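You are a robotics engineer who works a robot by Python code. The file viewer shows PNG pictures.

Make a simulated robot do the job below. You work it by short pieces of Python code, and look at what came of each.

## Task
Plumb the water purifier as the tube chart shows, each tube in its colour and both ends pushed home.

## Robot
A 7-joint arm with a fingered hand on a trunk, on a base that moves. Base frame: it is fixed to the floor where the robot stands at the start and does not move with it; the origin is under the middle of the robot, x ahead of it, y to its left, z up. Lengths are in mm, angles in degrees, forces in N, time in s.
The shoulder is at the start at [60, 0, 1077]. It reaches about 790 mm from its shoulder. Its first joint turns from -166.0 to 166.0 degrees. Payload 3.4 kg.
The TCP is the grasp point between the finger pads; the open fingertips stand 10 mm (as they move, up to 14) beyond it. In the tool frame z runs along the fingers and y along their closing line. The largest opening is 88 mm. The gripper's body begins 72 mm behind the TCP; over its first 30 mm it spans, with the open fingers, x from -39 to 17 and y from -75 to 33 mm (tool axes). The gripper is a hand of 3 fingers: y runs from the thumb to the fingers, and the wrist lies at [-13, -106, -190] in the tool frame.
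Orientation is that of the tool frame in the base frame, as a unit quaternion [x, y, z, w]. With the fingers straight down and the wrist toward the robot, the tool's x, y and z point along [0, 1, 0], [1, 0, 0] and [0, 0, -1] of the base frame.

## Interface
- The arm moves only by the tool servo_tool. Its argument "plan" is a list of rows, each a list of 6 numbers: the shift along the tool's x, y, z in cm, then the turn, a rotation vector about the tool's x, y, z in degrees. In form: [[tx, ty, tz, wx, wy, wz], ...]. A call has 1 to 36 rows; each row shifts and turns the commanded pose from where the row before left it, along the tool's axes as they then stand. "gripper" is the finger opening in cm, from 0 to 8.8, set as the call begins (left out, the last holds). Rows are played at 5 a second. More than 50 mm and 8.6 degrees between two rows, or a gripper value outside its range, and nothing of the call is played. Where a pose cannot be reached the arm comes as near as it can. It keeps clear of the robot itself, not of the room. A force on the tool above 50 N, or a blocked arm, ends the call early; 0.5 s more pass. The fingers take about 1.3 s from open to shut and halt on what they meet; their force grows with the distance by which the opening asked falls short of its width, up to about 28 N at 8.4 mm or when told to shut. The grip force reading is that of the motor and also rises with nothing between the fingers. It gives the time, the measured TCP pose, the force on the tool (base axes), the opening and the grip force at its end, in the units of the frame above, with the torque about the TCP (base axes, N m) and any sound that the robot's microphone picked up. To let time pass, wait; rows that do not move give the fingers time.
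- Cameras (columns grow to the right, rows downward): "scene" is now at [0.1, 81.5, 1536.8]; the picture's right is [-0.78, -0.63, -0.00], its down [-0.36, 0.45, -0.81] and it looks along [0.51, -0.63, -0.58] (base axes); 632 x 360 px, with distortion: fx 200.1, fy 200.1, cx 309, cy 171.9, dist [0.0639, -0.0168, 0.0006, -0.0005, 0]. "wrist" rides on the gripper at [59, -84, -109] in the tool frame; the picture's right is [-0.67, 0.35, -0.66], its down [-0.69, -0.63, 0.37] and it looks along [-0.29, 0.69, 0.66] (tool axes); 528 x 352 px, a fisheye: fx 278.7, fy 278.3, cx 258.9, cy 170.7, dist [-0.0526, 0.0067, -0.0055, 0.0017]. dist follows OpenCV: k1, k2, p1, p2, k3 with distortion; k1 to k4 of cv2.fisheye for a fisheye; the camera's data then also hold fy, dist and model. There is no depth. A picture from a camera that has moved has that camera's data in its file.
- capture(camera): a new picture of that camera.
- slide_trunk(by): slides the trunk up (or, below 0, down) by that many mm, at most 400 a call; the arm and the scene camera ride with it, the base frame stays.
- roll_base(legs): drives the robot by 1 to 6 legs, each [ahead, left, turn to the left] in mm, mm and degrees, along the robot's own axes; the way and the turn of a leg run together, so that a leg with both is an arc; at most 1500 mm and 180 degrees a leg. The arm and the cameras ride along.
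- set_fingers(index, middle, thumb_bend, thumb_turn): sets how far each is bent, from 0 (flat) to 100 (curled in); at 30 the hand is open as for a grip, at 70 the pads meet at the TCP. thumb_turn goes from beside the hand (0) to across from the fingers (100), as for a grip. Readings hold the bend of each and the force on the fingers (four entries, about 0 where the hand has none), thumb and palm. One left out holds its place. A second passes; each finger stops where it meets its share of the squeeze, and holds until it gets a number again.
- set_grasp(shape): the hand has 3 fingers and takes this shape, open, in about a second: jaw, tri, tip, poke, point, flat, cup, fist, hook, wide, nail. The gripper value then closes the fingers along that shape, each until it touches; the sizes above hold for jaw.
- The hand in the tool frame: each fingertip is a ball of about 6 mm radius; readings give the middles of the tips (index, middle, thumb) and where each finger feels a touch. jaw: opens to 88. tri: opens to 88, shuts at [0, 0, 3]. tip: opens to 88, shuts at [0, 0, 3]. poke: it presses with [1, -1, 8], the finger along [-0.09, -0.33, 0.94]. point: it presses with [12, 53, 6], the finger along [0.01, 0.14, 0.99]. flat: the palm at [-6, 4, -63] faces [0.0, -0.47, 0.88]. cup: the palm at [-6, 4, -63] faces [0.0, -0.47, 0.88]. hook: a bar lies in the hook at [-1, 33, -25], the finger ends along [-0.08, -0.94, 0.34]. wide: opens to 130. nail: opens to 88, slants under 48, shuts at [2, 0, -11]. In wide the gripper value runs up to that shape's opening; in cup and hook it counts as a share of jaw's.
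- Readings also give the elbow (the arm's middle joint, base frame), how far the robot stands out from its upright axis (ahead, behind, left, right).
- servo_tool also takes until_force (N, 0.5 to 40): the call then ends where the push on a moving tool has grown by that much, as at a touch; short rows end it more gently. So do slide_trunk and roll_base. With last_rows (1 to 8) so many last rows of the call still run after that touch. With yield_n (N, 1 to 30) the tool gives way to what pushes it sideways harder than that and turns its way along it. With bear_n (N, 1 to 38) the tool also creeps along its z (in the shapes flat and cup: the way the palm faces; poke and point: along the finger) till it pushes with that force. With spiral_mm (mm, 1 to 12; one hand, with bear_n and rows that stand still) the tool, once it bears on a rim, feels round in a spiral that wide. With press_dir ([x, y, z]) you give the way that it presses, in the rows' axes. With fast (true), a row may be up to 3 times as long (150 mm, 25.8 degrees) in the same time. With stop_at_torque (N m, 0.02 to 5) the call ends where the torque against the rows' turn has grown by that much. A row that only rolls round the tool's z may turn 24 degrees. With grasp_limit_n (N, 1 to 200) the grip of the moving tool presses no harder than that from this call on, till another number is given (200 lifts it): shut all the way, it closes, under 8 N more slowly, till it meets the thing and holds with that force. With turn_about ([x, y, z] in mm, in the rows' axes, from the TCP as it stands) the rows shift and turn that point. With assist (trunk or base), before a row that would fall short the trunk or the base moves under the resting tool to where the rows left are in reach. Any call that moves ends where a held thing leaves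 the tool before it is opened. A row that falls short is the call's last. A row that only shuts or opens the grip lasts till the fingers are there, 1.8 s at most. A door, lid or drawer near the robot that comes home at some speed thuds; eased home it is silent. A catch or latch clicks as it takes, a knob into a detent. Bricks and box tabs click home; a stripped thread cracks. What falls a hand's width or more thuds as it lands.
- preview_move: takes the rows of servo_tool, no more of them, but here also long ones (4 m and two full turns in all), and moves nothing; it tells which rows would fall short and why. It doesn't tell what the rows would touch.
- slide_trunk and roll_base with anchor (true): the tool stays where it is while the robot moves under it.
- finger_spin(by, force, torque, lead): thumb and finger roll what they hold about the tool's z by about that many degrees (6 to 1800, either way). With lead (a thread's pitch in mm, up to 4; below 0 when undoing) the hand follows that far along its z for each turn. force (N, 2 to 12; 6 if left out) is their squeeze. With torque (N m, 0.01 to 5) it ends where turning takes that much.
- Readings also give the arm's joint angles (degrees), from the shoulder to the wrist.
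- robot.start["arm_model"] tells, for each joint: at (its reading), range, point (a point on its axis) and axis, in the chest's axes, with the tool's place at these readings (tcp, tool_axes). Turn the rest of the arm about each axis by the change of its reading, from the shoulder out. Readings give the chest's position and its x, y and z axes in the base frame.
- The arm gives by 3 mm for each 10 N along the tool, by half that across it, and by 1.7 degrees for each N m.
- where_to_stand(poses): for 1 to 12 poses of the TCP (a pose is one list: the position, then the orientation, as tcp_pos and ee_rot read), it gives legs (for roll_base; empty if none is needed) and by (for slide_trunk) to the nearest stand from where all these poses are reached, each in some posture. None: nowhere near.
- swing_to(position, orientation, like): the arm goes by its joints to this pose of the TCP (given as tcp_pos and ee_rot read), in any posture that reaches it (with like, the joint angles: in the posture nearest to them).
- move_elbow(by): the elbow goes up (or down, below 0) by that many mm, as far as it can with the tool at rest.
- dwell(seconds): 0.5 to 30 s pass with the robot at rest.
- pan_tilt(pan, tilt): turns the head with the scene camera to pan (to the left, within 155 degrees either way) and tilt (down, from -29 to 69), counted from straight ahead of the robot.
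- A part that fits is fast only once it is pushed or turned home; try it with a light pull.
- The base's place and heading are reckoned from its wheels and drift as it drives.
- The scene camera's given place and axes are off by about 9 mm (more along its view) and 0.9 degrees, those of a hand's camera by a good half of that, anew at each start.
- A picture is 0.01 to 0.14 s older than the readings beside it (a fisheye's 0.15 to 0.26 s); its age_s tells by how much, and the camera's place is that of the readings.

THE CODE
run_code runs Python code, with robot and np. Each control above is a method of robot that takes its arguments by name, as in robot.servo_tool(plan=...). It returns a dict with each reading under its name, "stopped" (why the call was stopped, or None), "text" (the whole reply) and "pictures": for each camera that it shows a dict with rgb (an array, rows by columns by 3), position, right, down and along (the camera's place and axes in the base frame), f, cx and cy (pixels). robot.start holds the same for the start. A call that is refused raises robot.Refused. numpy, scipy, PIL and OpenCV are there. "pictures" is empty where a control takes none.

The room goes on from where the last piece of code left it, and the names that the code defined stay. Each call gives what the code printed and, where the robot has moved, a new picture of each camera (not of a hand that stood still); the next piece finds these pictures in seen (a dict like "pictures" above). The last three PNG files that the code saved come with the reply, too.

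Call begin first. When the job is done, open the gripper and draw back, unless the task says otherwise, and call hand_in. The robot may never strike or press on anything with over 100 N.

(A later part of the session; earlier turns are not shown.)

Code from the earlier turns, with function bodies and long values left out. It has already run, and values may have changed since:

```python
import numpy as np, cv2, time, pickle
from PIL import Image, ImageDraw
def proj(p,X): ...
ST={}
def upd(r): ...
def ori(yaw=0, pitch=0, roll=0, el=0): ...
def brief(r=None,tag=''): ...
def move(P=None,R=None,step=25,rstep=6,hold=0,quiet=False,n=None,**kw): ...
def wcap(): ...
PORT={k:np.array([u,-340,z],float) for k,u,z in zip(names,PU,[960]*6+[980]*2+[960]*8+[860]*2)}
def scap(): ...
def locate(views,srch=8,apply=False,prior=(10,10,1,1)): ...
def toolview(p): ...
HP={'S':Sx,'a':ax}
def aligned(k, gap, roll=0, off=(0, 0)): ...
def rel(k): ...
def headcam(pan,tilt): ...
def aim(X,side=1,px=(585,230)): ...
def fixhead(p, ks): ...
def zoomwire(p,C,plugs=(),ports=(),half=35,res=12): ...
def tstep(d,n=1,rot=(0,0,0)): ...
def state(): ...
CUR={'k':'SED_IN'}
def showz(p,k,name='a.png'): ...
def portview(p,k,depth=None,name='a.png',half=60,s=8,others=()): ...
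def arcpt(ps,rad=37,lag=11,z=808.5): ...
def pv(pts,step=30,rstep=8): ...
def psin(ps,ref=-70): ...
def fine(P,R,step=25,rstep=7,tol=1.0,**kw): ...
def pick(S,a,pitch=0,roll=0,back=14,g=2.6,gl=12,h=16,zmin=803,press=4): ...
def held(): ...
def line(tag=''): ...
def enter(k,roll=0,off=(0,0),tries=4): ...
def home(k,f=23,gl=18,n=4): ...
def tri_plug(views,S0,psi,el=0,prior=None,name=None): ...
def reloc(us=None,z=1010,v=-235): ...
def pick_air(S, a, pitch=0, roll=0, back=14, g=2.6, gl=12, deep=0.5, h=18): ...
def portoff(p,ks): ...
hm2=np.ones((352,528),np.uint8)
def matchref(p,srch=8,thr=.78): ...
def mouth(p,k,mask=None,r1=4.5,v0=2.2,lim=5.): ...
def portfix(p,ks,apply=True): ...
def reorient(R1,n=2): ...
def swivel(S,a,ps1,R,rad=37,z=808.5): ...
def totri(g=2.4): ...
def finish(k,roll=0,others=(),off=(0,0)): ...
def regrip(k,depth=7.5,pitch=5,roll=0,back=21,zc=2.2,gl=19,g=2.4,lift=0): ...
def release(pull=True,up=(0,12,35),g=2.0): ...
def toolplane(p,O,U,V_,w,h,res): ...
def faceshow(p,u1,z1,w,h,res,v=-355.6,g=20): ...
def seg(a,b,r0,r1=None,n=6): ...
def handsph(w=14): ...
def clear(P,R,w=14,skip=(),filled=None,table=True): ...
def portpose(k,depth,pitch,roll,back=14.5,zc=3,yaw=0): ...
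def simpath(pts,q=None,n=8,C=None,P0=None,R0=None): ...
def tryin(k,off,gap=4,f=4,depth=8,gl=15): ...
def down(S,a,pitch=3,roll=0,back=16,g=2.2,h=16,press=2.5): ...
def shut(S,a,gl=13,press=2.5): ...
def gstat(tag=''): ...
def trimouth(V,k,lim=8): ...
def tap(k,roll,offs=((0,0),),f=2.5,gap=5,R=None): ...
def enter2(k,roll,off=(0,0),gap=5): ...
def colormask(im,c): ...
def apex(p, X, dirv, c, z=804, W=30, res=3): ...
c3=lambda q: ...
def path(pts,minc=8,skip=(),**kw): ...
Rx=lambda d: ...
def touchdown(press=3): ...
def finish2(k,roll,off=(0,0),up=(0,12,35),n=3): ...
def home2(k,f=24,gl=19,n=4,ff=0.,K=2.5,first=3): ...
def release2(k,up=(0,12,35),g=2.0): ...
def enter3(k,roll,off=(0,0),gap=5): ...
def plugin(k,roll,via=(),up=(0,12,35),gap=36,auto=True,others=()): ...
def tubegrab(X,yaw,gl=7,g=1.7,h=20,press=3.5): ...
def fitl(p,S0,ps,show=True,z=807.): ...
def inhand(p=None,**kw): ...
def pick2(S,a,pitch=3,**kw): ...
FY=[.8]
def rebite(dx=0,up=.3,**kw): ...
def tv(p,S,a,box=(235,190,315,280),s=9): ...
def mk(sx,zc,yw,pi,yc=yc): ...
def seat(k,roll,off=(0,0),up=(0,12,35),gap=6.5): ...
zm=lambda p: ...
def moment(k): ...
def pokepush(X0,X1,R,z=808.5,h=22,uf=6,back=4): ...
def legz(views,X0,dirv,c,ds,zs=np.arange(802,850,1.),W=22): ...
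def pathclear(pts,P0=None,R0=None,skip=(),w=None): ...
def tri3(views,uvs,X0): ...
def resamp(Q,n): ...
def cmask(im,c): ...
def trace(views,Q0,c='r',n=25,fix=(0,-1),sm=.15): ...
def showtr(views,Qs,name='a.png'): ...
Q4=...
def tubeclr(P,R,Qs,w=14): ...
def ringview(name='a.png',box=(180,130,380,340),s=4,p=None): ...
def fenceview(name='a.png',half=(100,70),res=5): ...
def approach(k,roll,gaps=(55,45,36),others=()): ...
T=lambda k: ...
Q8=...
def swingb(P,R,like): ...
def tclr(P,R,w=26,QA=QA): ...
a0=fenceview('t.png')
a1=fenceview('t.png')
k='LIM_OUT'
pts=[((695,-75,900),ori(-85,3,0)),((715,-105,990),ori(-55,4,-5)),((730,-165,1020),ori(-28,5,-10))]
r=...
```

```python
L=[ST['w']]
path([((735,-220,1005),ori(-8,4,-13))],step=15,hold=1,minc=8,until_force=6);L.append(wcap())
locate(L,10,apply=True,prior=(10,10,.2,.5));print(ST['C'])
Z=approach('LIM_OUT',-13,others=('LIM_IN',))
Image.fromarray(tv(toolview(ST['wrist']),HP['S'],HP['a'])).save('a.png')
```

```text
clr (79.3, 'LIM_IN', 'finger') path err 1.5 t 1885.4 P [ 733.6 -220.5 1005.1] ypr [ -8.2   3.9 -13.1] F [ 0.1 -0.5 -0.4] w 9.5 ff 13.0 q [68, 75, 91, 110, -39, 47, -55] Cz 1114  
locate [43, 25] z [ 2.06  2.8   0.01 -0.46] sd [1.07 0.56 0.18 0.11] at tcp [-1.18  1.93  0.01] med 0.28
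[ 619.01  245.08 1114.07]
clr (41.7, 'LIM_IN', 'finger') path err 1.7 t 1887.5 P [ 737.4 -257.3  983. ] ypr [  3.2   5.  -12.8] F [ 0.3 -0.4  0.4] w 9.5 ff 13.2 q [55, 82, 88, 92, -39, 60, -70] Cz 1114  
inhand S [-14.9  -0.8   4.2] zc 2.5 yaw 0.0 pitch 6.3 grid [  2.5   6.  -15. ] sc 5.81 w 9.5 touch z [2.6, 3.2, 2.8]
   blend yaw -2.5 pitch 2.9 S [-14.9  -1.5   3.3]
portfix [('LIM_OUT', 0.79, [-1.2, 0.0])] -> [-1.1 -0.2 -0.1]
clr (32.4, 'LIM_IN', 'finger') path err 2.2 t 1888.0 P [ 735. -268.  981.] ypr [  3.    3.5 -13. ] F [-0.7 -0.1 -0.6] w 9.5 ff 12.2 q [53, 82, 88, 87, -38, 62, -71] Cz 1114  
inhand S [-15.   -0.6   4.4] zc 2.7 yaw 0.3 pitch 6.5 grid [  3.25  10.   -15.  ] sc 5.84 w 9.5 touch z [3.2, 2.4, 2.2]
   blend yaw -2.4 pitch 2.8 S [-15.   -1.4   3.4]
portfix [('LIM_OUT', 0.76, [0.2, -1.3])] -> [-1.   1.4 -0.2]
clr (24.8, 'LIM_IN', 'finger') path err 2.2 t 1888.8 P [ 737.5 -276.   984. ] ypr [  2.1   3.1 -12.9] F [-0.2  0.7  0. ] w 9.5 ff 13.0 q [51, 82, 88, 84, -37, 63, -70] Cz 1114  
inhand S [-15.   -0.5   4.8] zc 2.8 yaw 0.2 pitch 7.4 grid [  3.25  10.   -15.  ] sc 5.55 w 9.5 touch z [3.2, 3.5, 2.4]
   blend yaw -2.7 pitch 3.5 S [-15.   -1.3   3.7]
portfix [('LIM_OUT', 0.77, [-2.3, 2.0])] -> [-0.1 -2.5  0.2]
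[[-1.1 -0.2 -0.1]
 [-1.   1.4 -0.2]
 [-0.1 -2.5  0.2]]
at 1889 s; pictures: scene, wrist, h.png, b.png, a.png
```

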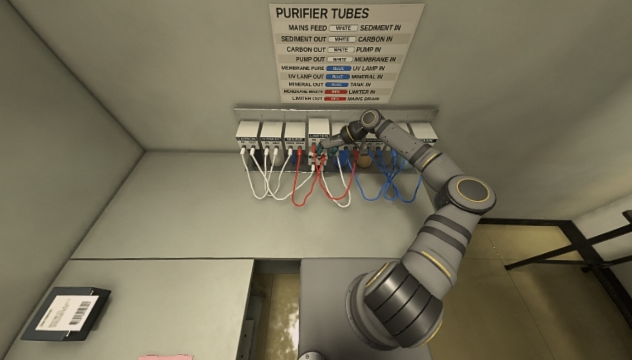

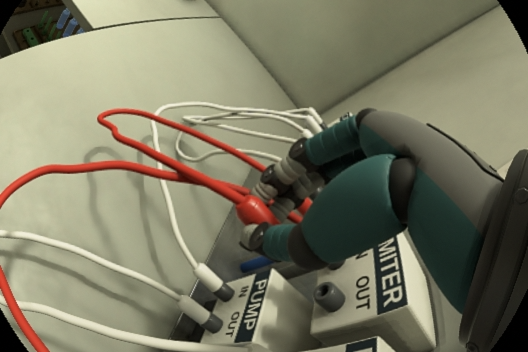

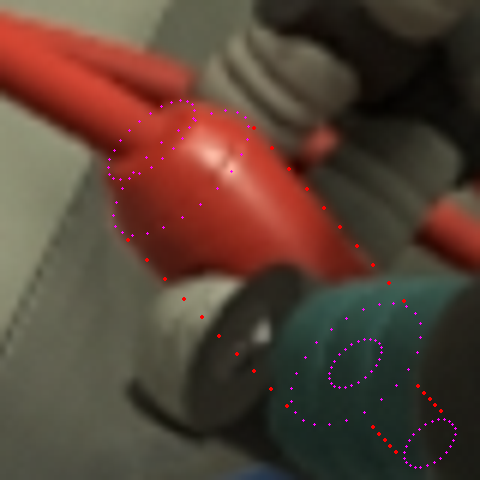

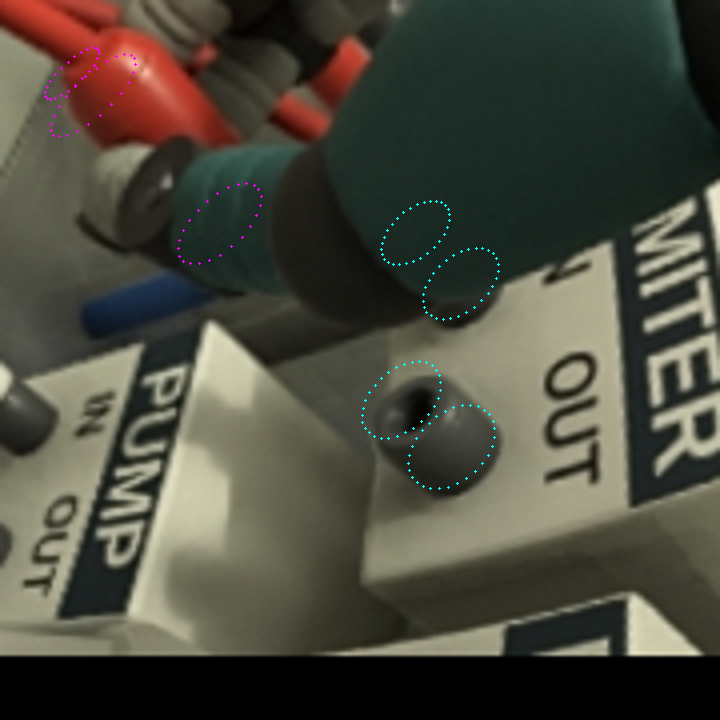

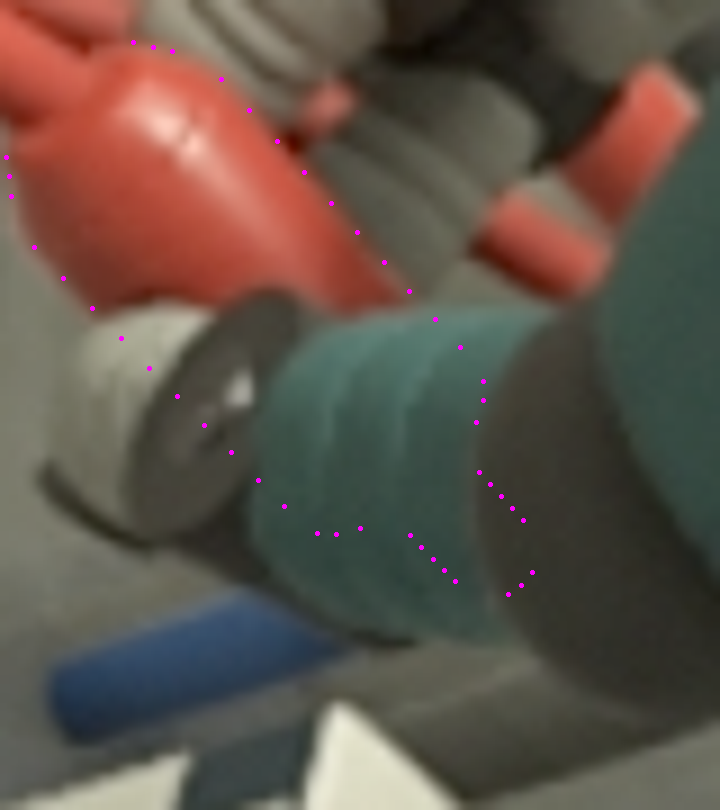

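```python
k='LIM_OUT';off=(-0.9,0.0)
c=clear(*aligned(k,-16,-13,off),skip=[k],w=10);print(c[:4]);simpath([aligned(k,-16,-13,off)])
if c[0][0]>3 and pv([aligned(k,-16,-13)]):
    ok=enter3(k,-13,off,gap=6.5);print('entered',ok);gstat()
    if ok:ok=home2(k,f=23,gl=18,n=4,ff=1.5);print('snap',ok);gstat()
    if ok:release2(k,(0,12,35),g=1.9)
    else:p=wcap();print(rel(k));portview(p,k,-rel(k)[1],half=80,s=5);Image.fromarray(tv(toolview(ST['wrist']),HP['S'],HP['a'])).save('h.png')
```

```text
[(11.7, 'LIM_IN', 'finger'), (12.9, 'head714', 'finger'), (16.3, 'head583', 'thumb')]
[ 735. -328.  983.] q [ 40  84  88  65 -37  70 -77] maxstep 3 err 0.2 elbow [ 484.  -39. 1139.] wrist [ 589. -334. 1145.]
every row is in reach
pre t 1890.3 tip [-0.5  5.9 -0.8] F [ 0.2 -0.6 -0.8] T [0.02 0.   0.02] w 9.5 x [7.5, -6.6, 1.2]  
in  t 1892.5 tip [-1.7 -0.8 -0.6] F [1.3 0.  0.4] T [-0.    0.02  0.03] w 9.8 x [7.5, -7.6, -0.7] stopped in row 9: the force on the tool  
adj [0.8 0.  0.2] t 1893.7 tip [ 0.1 -1.7  0.4] F [0.1 3.5 0.4] T [-0.    0.01  0.04] w 9.3 x [7.8, -7.6, 0.5]  
adj [0. 0. 0.] t 1894.6 tip [-0.3 -2.8  0.4] F [0.1 5.3 0.5] T [ 0.02 -0.01  0.01] w 9.0 x [7.2, -7.6, 0.5]  
adj [0. 0. 0.] t 1895.9 tip [-0.5 -7.2  0.4] F [1.  5.9 0.3] T [ 0.04 -0.   -0.02] w 9.3 x [8.1, -7.6, 0.5]  
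entered True
 w 9.3 tips [[8.1, 11.5, 4.1], [-7.6, 9.6, 2.9], [0.5, -11.2, 1.6]] dz [np.float64(-0.1), np.float64(0.2), np.float64(0.2)] ff [6.1, 6.3] 12.4
push [-0.7 -0.   0.2] t 1897.4 tip [ -2.5 -12.1   1. ] F [ 0.7 10.7 -0.5] T [ 0.05 -0.02  0.04] w 8.9 x [8.1, -5.8, 2.4]  snap
    M [ 0.   -0.02 -0.  ]
snap True
 w 8.9 tips [[8.1, 11.5, 4.1], [-5.8, 9.4, 3.1], [2.4, -10.7, 2.2]] dz [np.float64(-1.2), np.float64(0.2), np.float64(0.1)] ff [7.6, 8.7] 16.0
ease t 1898.0 tip [ -2.6 -11.4  -0.3] F [-0.8  6.5  0.9] T [0.01 0.   0.  ] w 8.9 x [7.6, -5.8, 1.1]  
pull t 1899.1 tip [ -2.4 -10.   -0.9] F [-0.9 -2.8 -0.5] T [ 0.   -0.01 -0.05] w 8.8 x [8.8, -7.6, -1.2]  
open t 1900.6 tip [-1.2 -7.9  0.6] F [-0.5 -0.9 -0.5] T [-0.01 -0.    0.01] w 19.0 x [7.4, -7.0, 0.3]
at 1902 s; pictures: scene, wrist, a.png
```

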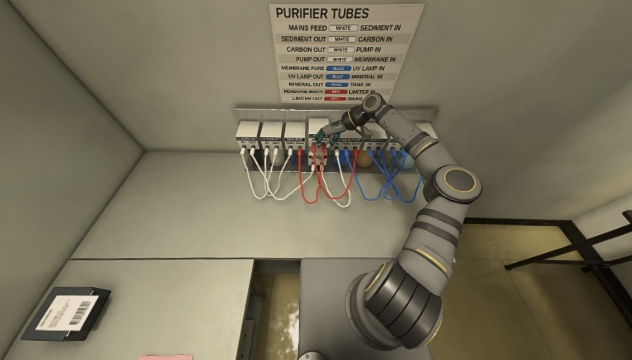

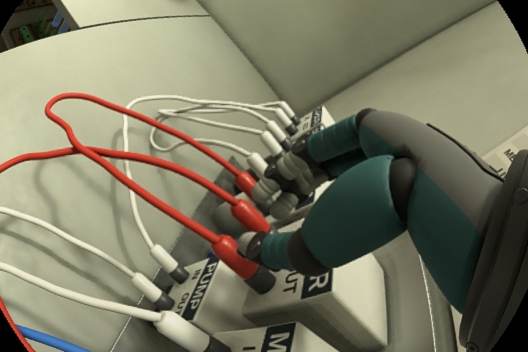

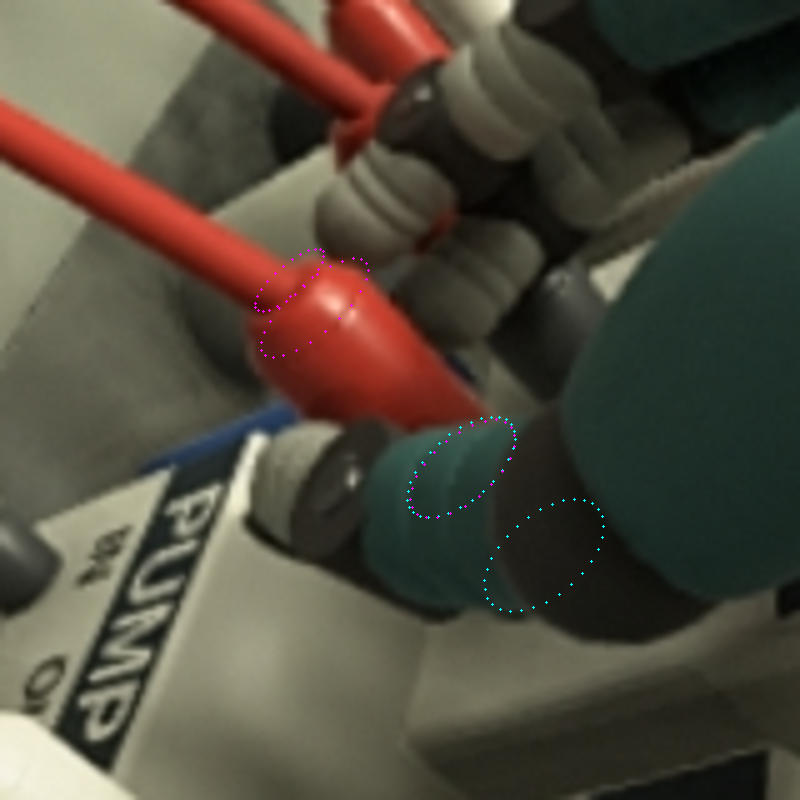

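```python
print({k:PORT[k].round().astype(int).tolist() for k in PORT})
VV=[]
pts=[((735,-285,1065),ori(0,0,-10))]
if pv(pts):path(pts,step=20,hold=1,minc=8);VV.append(wcap())
for P,a_ in [((830,-275,1065),(0,0,-10)),((930,-260,1065),(-5,0,-10)),((1000,-240,1065),(-10,0,-10)),((830,-275,1075),(0,0,-10)),((650,-280,1065),(0,0,-10)),((560,-270,1065),(-5,0,-10))]:
    if not pv([(P,ori(*a_))]):continue
    path([(P,ori(*a_))],step=25,hold=1,minc=10);VV.append(wcap())
showtr(VV,[],'a.png')
```

```text
{'CARB_IN': [1059, -340, 960], 'CARB_OUT': [1021, -340, 960], 'SED_IN': [964, -340, 960], 'SED_OUT': [926, -340, 960], 'FEED': [868, -340, 960], 'DRAIN': [830, -340, 960], 'LIM_IN': [773, -340, 980], 'LIM_OUT': [736, -340, 980], 'MEM_IN': [680, -340, 960], 'PURE': [642, -340, 960], 'WASTE': [604, -340, 960], 'MIN_IN': [548, -340, 960], 'MIN_OUT': [510, -340, 960], 'UV_IN': [453, -340, 960], 'UV_OUT': [415, -340, 960], 'TANK': [339, -340, 960], 'PUMP_IN': [774, -340, 860], 'PUMP_OUT': [736, -340, 860]}
every row is in reach
clr (29.1, 'LIM_OUT', 'thumb') path err 1.2 t 1903.0 P [ 734.8 -285.5 1066.1] ypr [  0.   -0.2 -10.1] F [-0.4  0.2 -0.2] w 19.1 ff 0.1 q [46, 72, 90, 74, -31, 72, -64] Cz 1114  
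every row is in reach
clr (66.9, 'head714', 'finger') path err 2.0 t 1904.3 P [ 829.3 -276.8 1065.2] ypr [  0.   -0.2 -10. ] F [ 0.1 -0.8 -0.6] w 19.1 ff 0.1 q [35, 70, 89, 76, -33, 64, -56] Cz 1115  
every row is in reach
clr (84.7, 'head714', 'thumb') path err 2.3 t 1906.4 P [ 928.5 -258.2 1064.9] ypr [-5.3  0.2 -9.8] F [0.2 0.1 0.3] w 19.1 ff 0.1 q [24, 65, 84, 78, -36, 51, -42] Cz 1115  
every row is in reach
clr (99,) path err 3.3 t 1907.4 P [1002.3 -241.6 1066.8] ypr [ -9.9  -0.1 -10. ] F [ 0.1  0.2 -0.1] w 19.1 ff 0.1 q [12, 62, 79, 75, -39, 44, -29] Cz 1114  
every row is in reach
clr (85.2, 'head714', 'thumb') path err 1.5 t 1909.6 P [ 829.9 -273.9 1074.1] ypr [ -0.2   0.4 -10.5] F [ 0.3 -1.2 -0.1] w 19.1 ff 0.0 q [36, 70, 90, 77, -33, 64, -56] Cz 1114  
every row is in reach
clr (72.8, 'head714', 'finger') path err 1.9 t 1912.4 P [ 649.4 -280.9 1063.4] ypr [ 0.3 -0.4 -9.6] F [ 0.6  0.5 -0.5] w 19.1 ff 0.0 q [54, 74, 92, 71, -31, 81, -72] Cz 1113  
every row is in reach
clr (80.3, 'head583', 'finger') path err 2.7 t 1913.7 P [ 562.2 -271.3 1066. ] ypr [ -5.1   0.1 -10.4] F [ 0.1  1.5 -0.1] w 19.1 ff 0.1 q [64, 75, 93, 69, -31, 86, -75] Cz 1114
at 1914 s; pictures: scene, wrist
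```

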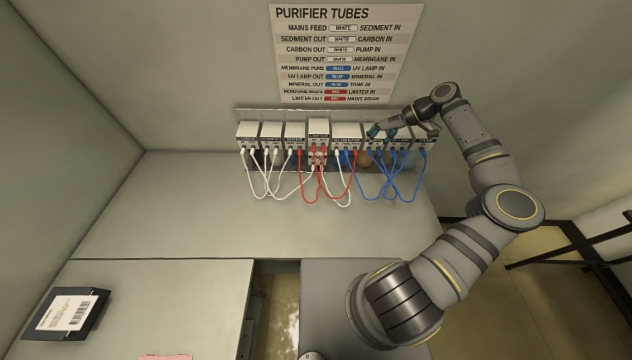

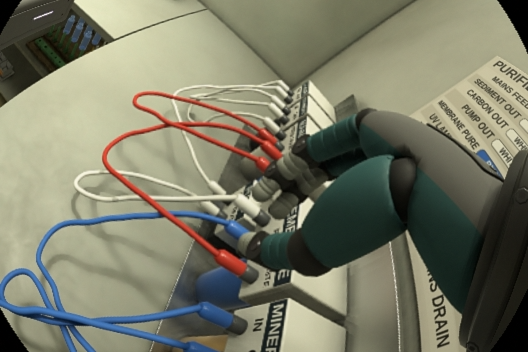

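```python
for P,a_ in [((470,-245,1060),(-15,0,-10)),((400,-215,1050),(-30,0,-10)),((350,-200,1040),(-40,0,-5))]:
    if not pv([(P,ori(*a_))]):continue
    path([(P,ori(*a_))],step=25,hold=1,minc=15);VV.append(wcap())
hmask=hm2
def bestview(k):
    best=None
    for p in VV:
        X=np.array([PORT[k]+[0,d,0] for d in (-12,0,15,30)]);u=proj(p,X)
        if (u[:,0]<8).any() or (u[:,0]>520).any() or (u[:,1]<8).any() or (u[:,1]>344).any() or ((X-p['position'])@p['along']<20).any():continue
        if not (hmask[u[:,1].astype(int),u[:,0].astype(int)]>0).all():continue
        sc=np.linalg.norm(u[0]-u[-1])
        if best is None or sc>best[0]:best=(sc,p)
    return best
tiles=[]
for k in PORT:
    b=bestview(k)
    if b is None:print(k,'none');tiles.append(np.zeros((280,280,3),np.uint8));continue
    p=b[1];half=int(max(20,b[0]*.62));c=proj(p,PORT[k]+[0,8,0]);box=(int(c[0]-half),int(c[1]-half),int(c[0]+half),int(c[1]+half))
    im=Image.fromarray(p['rgb']).crop(box).resize((280,280),Image.BICUBIC);d=ImageDraw.Draw(im);d.text((3,3),k,fill=(255,0,255));tiles.append(np.array(im))
Image.fromarray(np.vstack([np.hstack(tiles[i:i+6]) for i in (0,6,12)])).save('c.png')
```

```text
every row is in reach
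clr (89.5, 'head489', 'finger') path err 1.2 t 1914.9 P [ 469.  -244.4 1060.4] ypr [-14.9   0.3  -9.9] F [ 0.7  0.5 -0.3] w 19.1 ff 0.0 q [75, 76, 94, 69, -32, 87, -77] Cz 1116  
every row is in reach
clr (99,) path err 1.9 t 1916.4 P [ 398.9 -214.4 1051.5] ypr [-30.2  -0.1 -10. ] F [-0.3 -0.8  0. ] w 19.1 ff 0.0 q [88, 76, 92, 74, -32, 81, -73] Cz 1116  
every row is in reach
clr (99,) path err 2.6 t 1917.4 P [ 351.5 -198.2 1038.9] ypr [-39.9  -0.2  -4.7] F [0.5 0.5 0.2] w 19.1 ff 0.0 q [92, 74, 90, 74, -36, 78, -69] Cz 1114  
UV_OUT none
at 1917 s; pictures: scene, wrist, c.png
```

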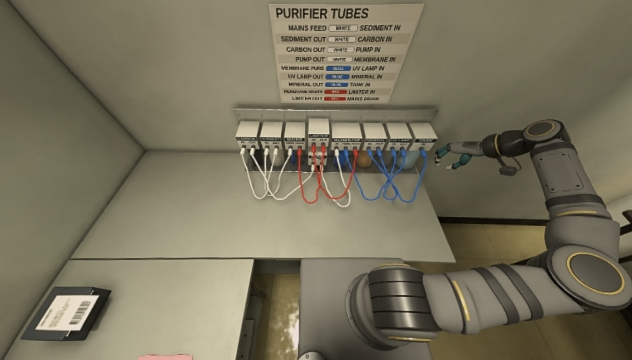

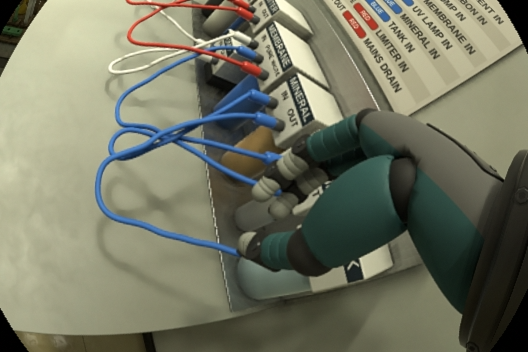

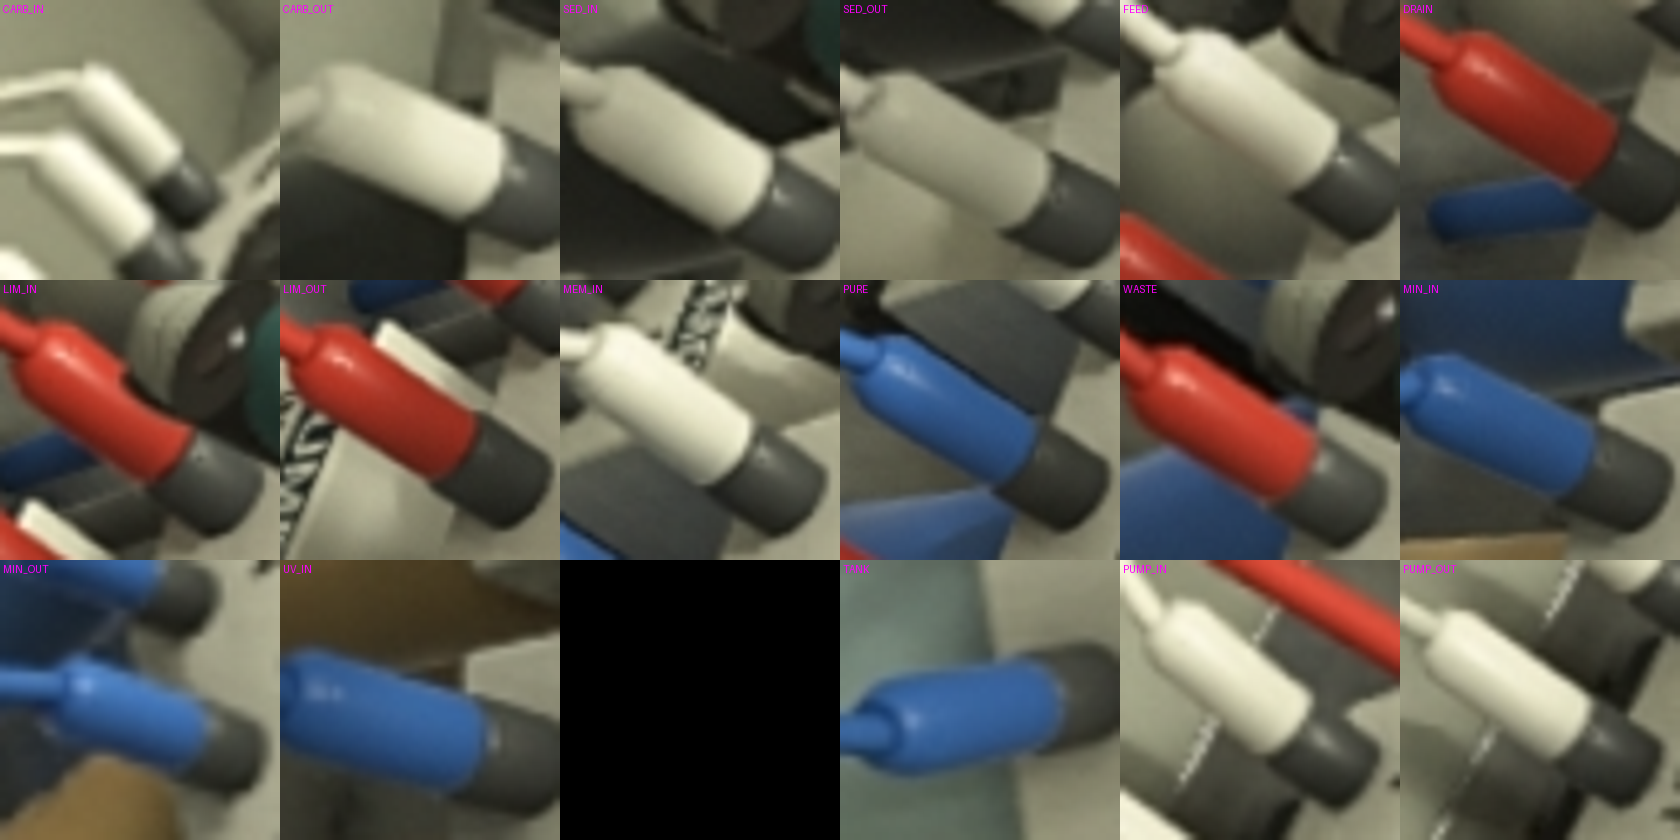

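```python
P,R=(432,-235,1060),ori(-20,0,-10)
if pv([(P,R)]):path([(P,R)],step=25,hold=1,minc=15);VV.append(wcap())
p=VV[-1];c=proj(p,PORT['UV_OUT']+[0,8,0]);print(c)
Image.fromarray(p['rgb']).crop((int(c[0]-50),int(c[1]-60),int(c[0]+50),int(c[1]+40))).resize((600,600),Image.BICUBIC).save('c.png')
pts=[((520,-200,1070),ori(-30,0,-10)),((640,-170,1070),ori(-40,0,-10))]
if pv(pts):path(pts,step=25,hold=1,minc=15)
r=upd(robot.roll_base(legs=[[-115,0,0]]));brief(r,'roll')
p=wcap();Image.fromarray(p['rgb']).resize((1056,704),Image.BICUBIC).save('a.png')
s=scap();Image.fromarray(s['rgb']).crop((220,0,460,210)).resize((1200,1050),Image.BICUBIC).save('b.png')
```

```text
every row is in reach
clr (99,) path err 1.4 t 1918.7 P [ 431.8 -236.3 1060.4] ypr [-19.8   0.3 -10.1] F [ 0.1  0.3 -0.5] w 19.1 ff 0.0 q [78, 75, 92, 67, -31, 87, -78] Cz 1114  
[259.67 306.85]
every row is in reach
clr (99,) path err 1.3 t 1921.5 P [ 639.4 -168.9 1069.7] ypr [-39.8   0.   -9.9] F [ 0.9 -0.7 -0.6] w 19.1 ff 0.1 q [102, 58, 107, 127, -30, 40, -35] Cz 1111  
roll t 1923.0 P [ 637.8  -54.8 1070. ] ypr [-39.9   0.   -9.9] F [ 0.3 -0.5 -0.5] w 19.1 ff 0.0 q [102, 58, 106, 127, -30, 40, -35] Cz 1113
at 1923 s; pictures: scene, wrist, c.png, a.png, b.png
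```

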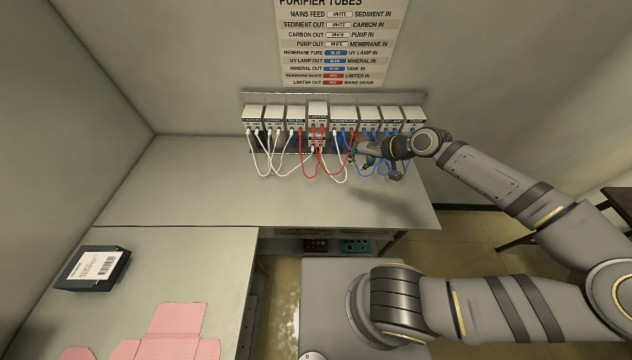

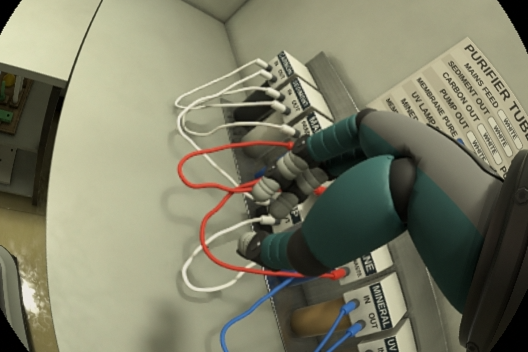

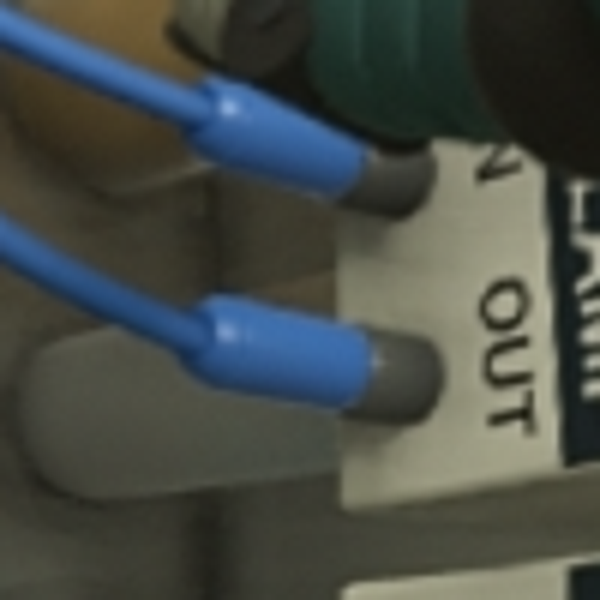

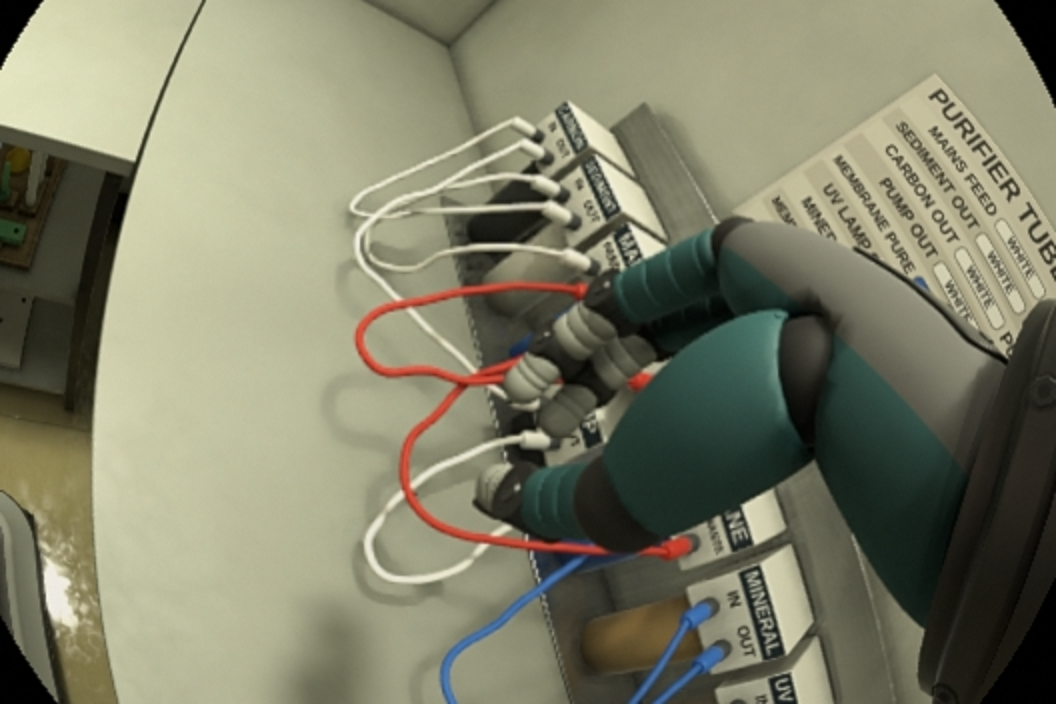

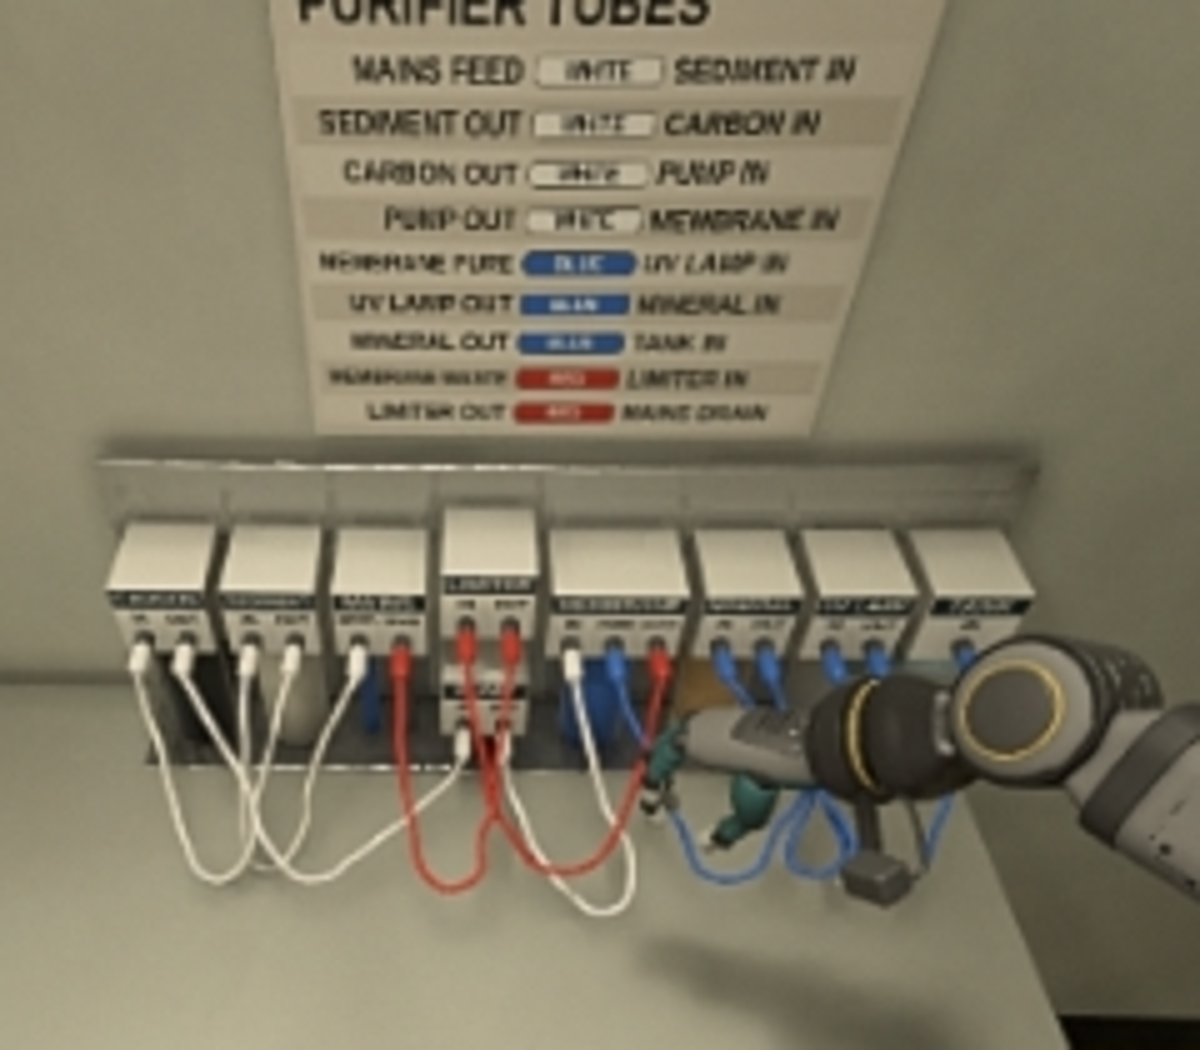

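```python
r=upd(robot.servo_tool(plan=[[0]*6]*5,gripper=8.0));brief(r,'open')
r=upd(robot.dwell(seconds=3));print(r.get('heard'),r.get('stops so far'))
s=scap();Image.fromarray(s['rgb']).resize((1264,720),Image.BICUBIC).save('b.png')
```

```text
open t 1925.0 P [ 637.9  -55.3 1069.9] ypr [-39.9   0.   -9.9] F [ 0.2 -0.5  0.7] w 80.8 ff 0.0 q [102, 58, 106, 127, -30, 40, -35] Cz 1113  
None 1, the hardest at 62 N
at 1928 s; pictures: scene, wrist, b.png
```

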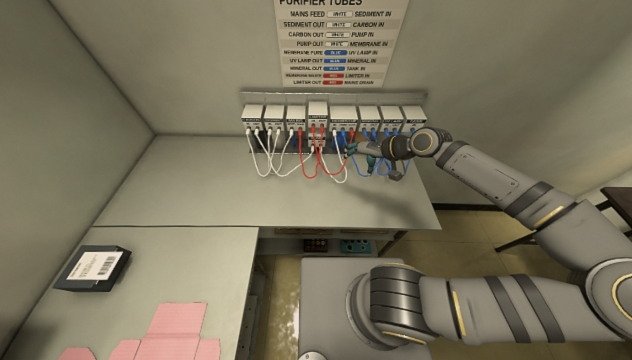

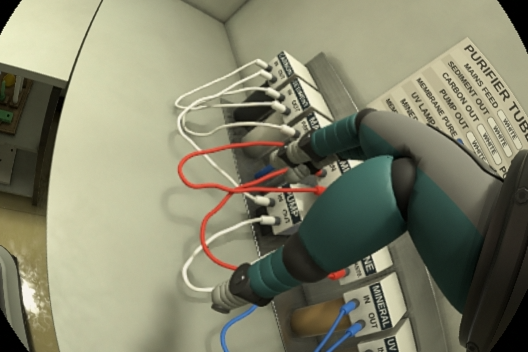

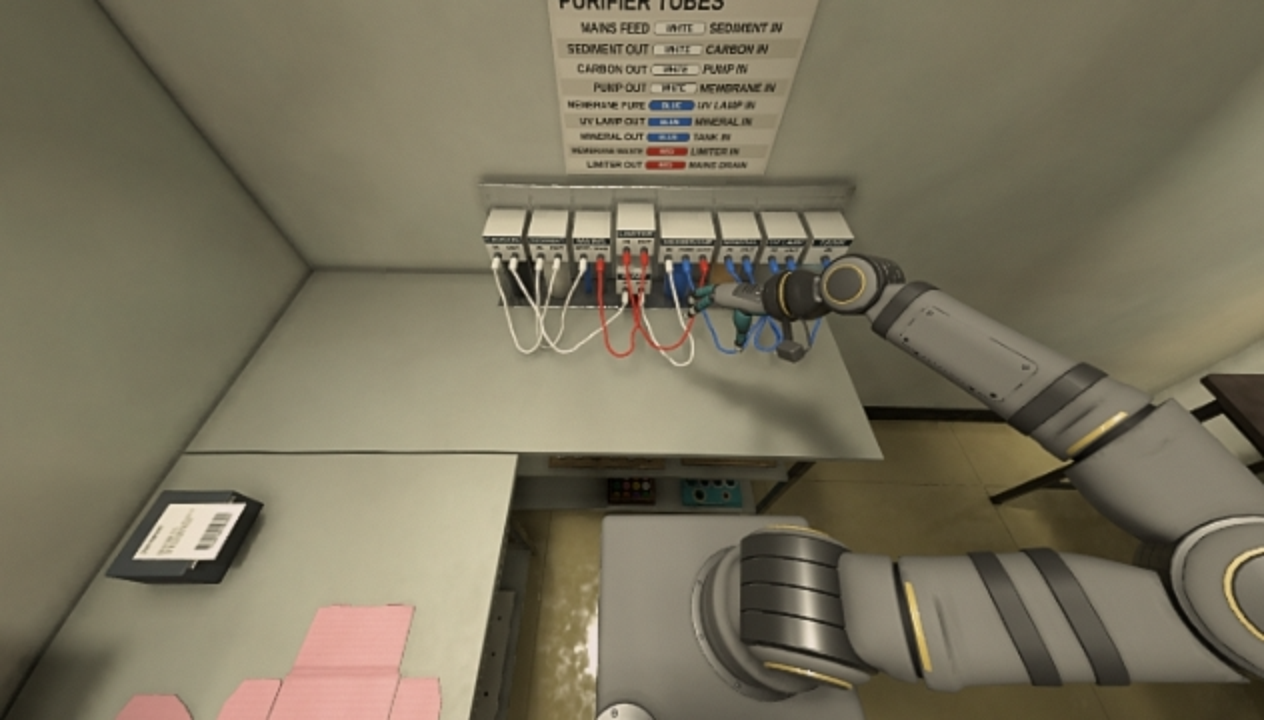

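Request:
hand_in()

```text
Handed in.
```

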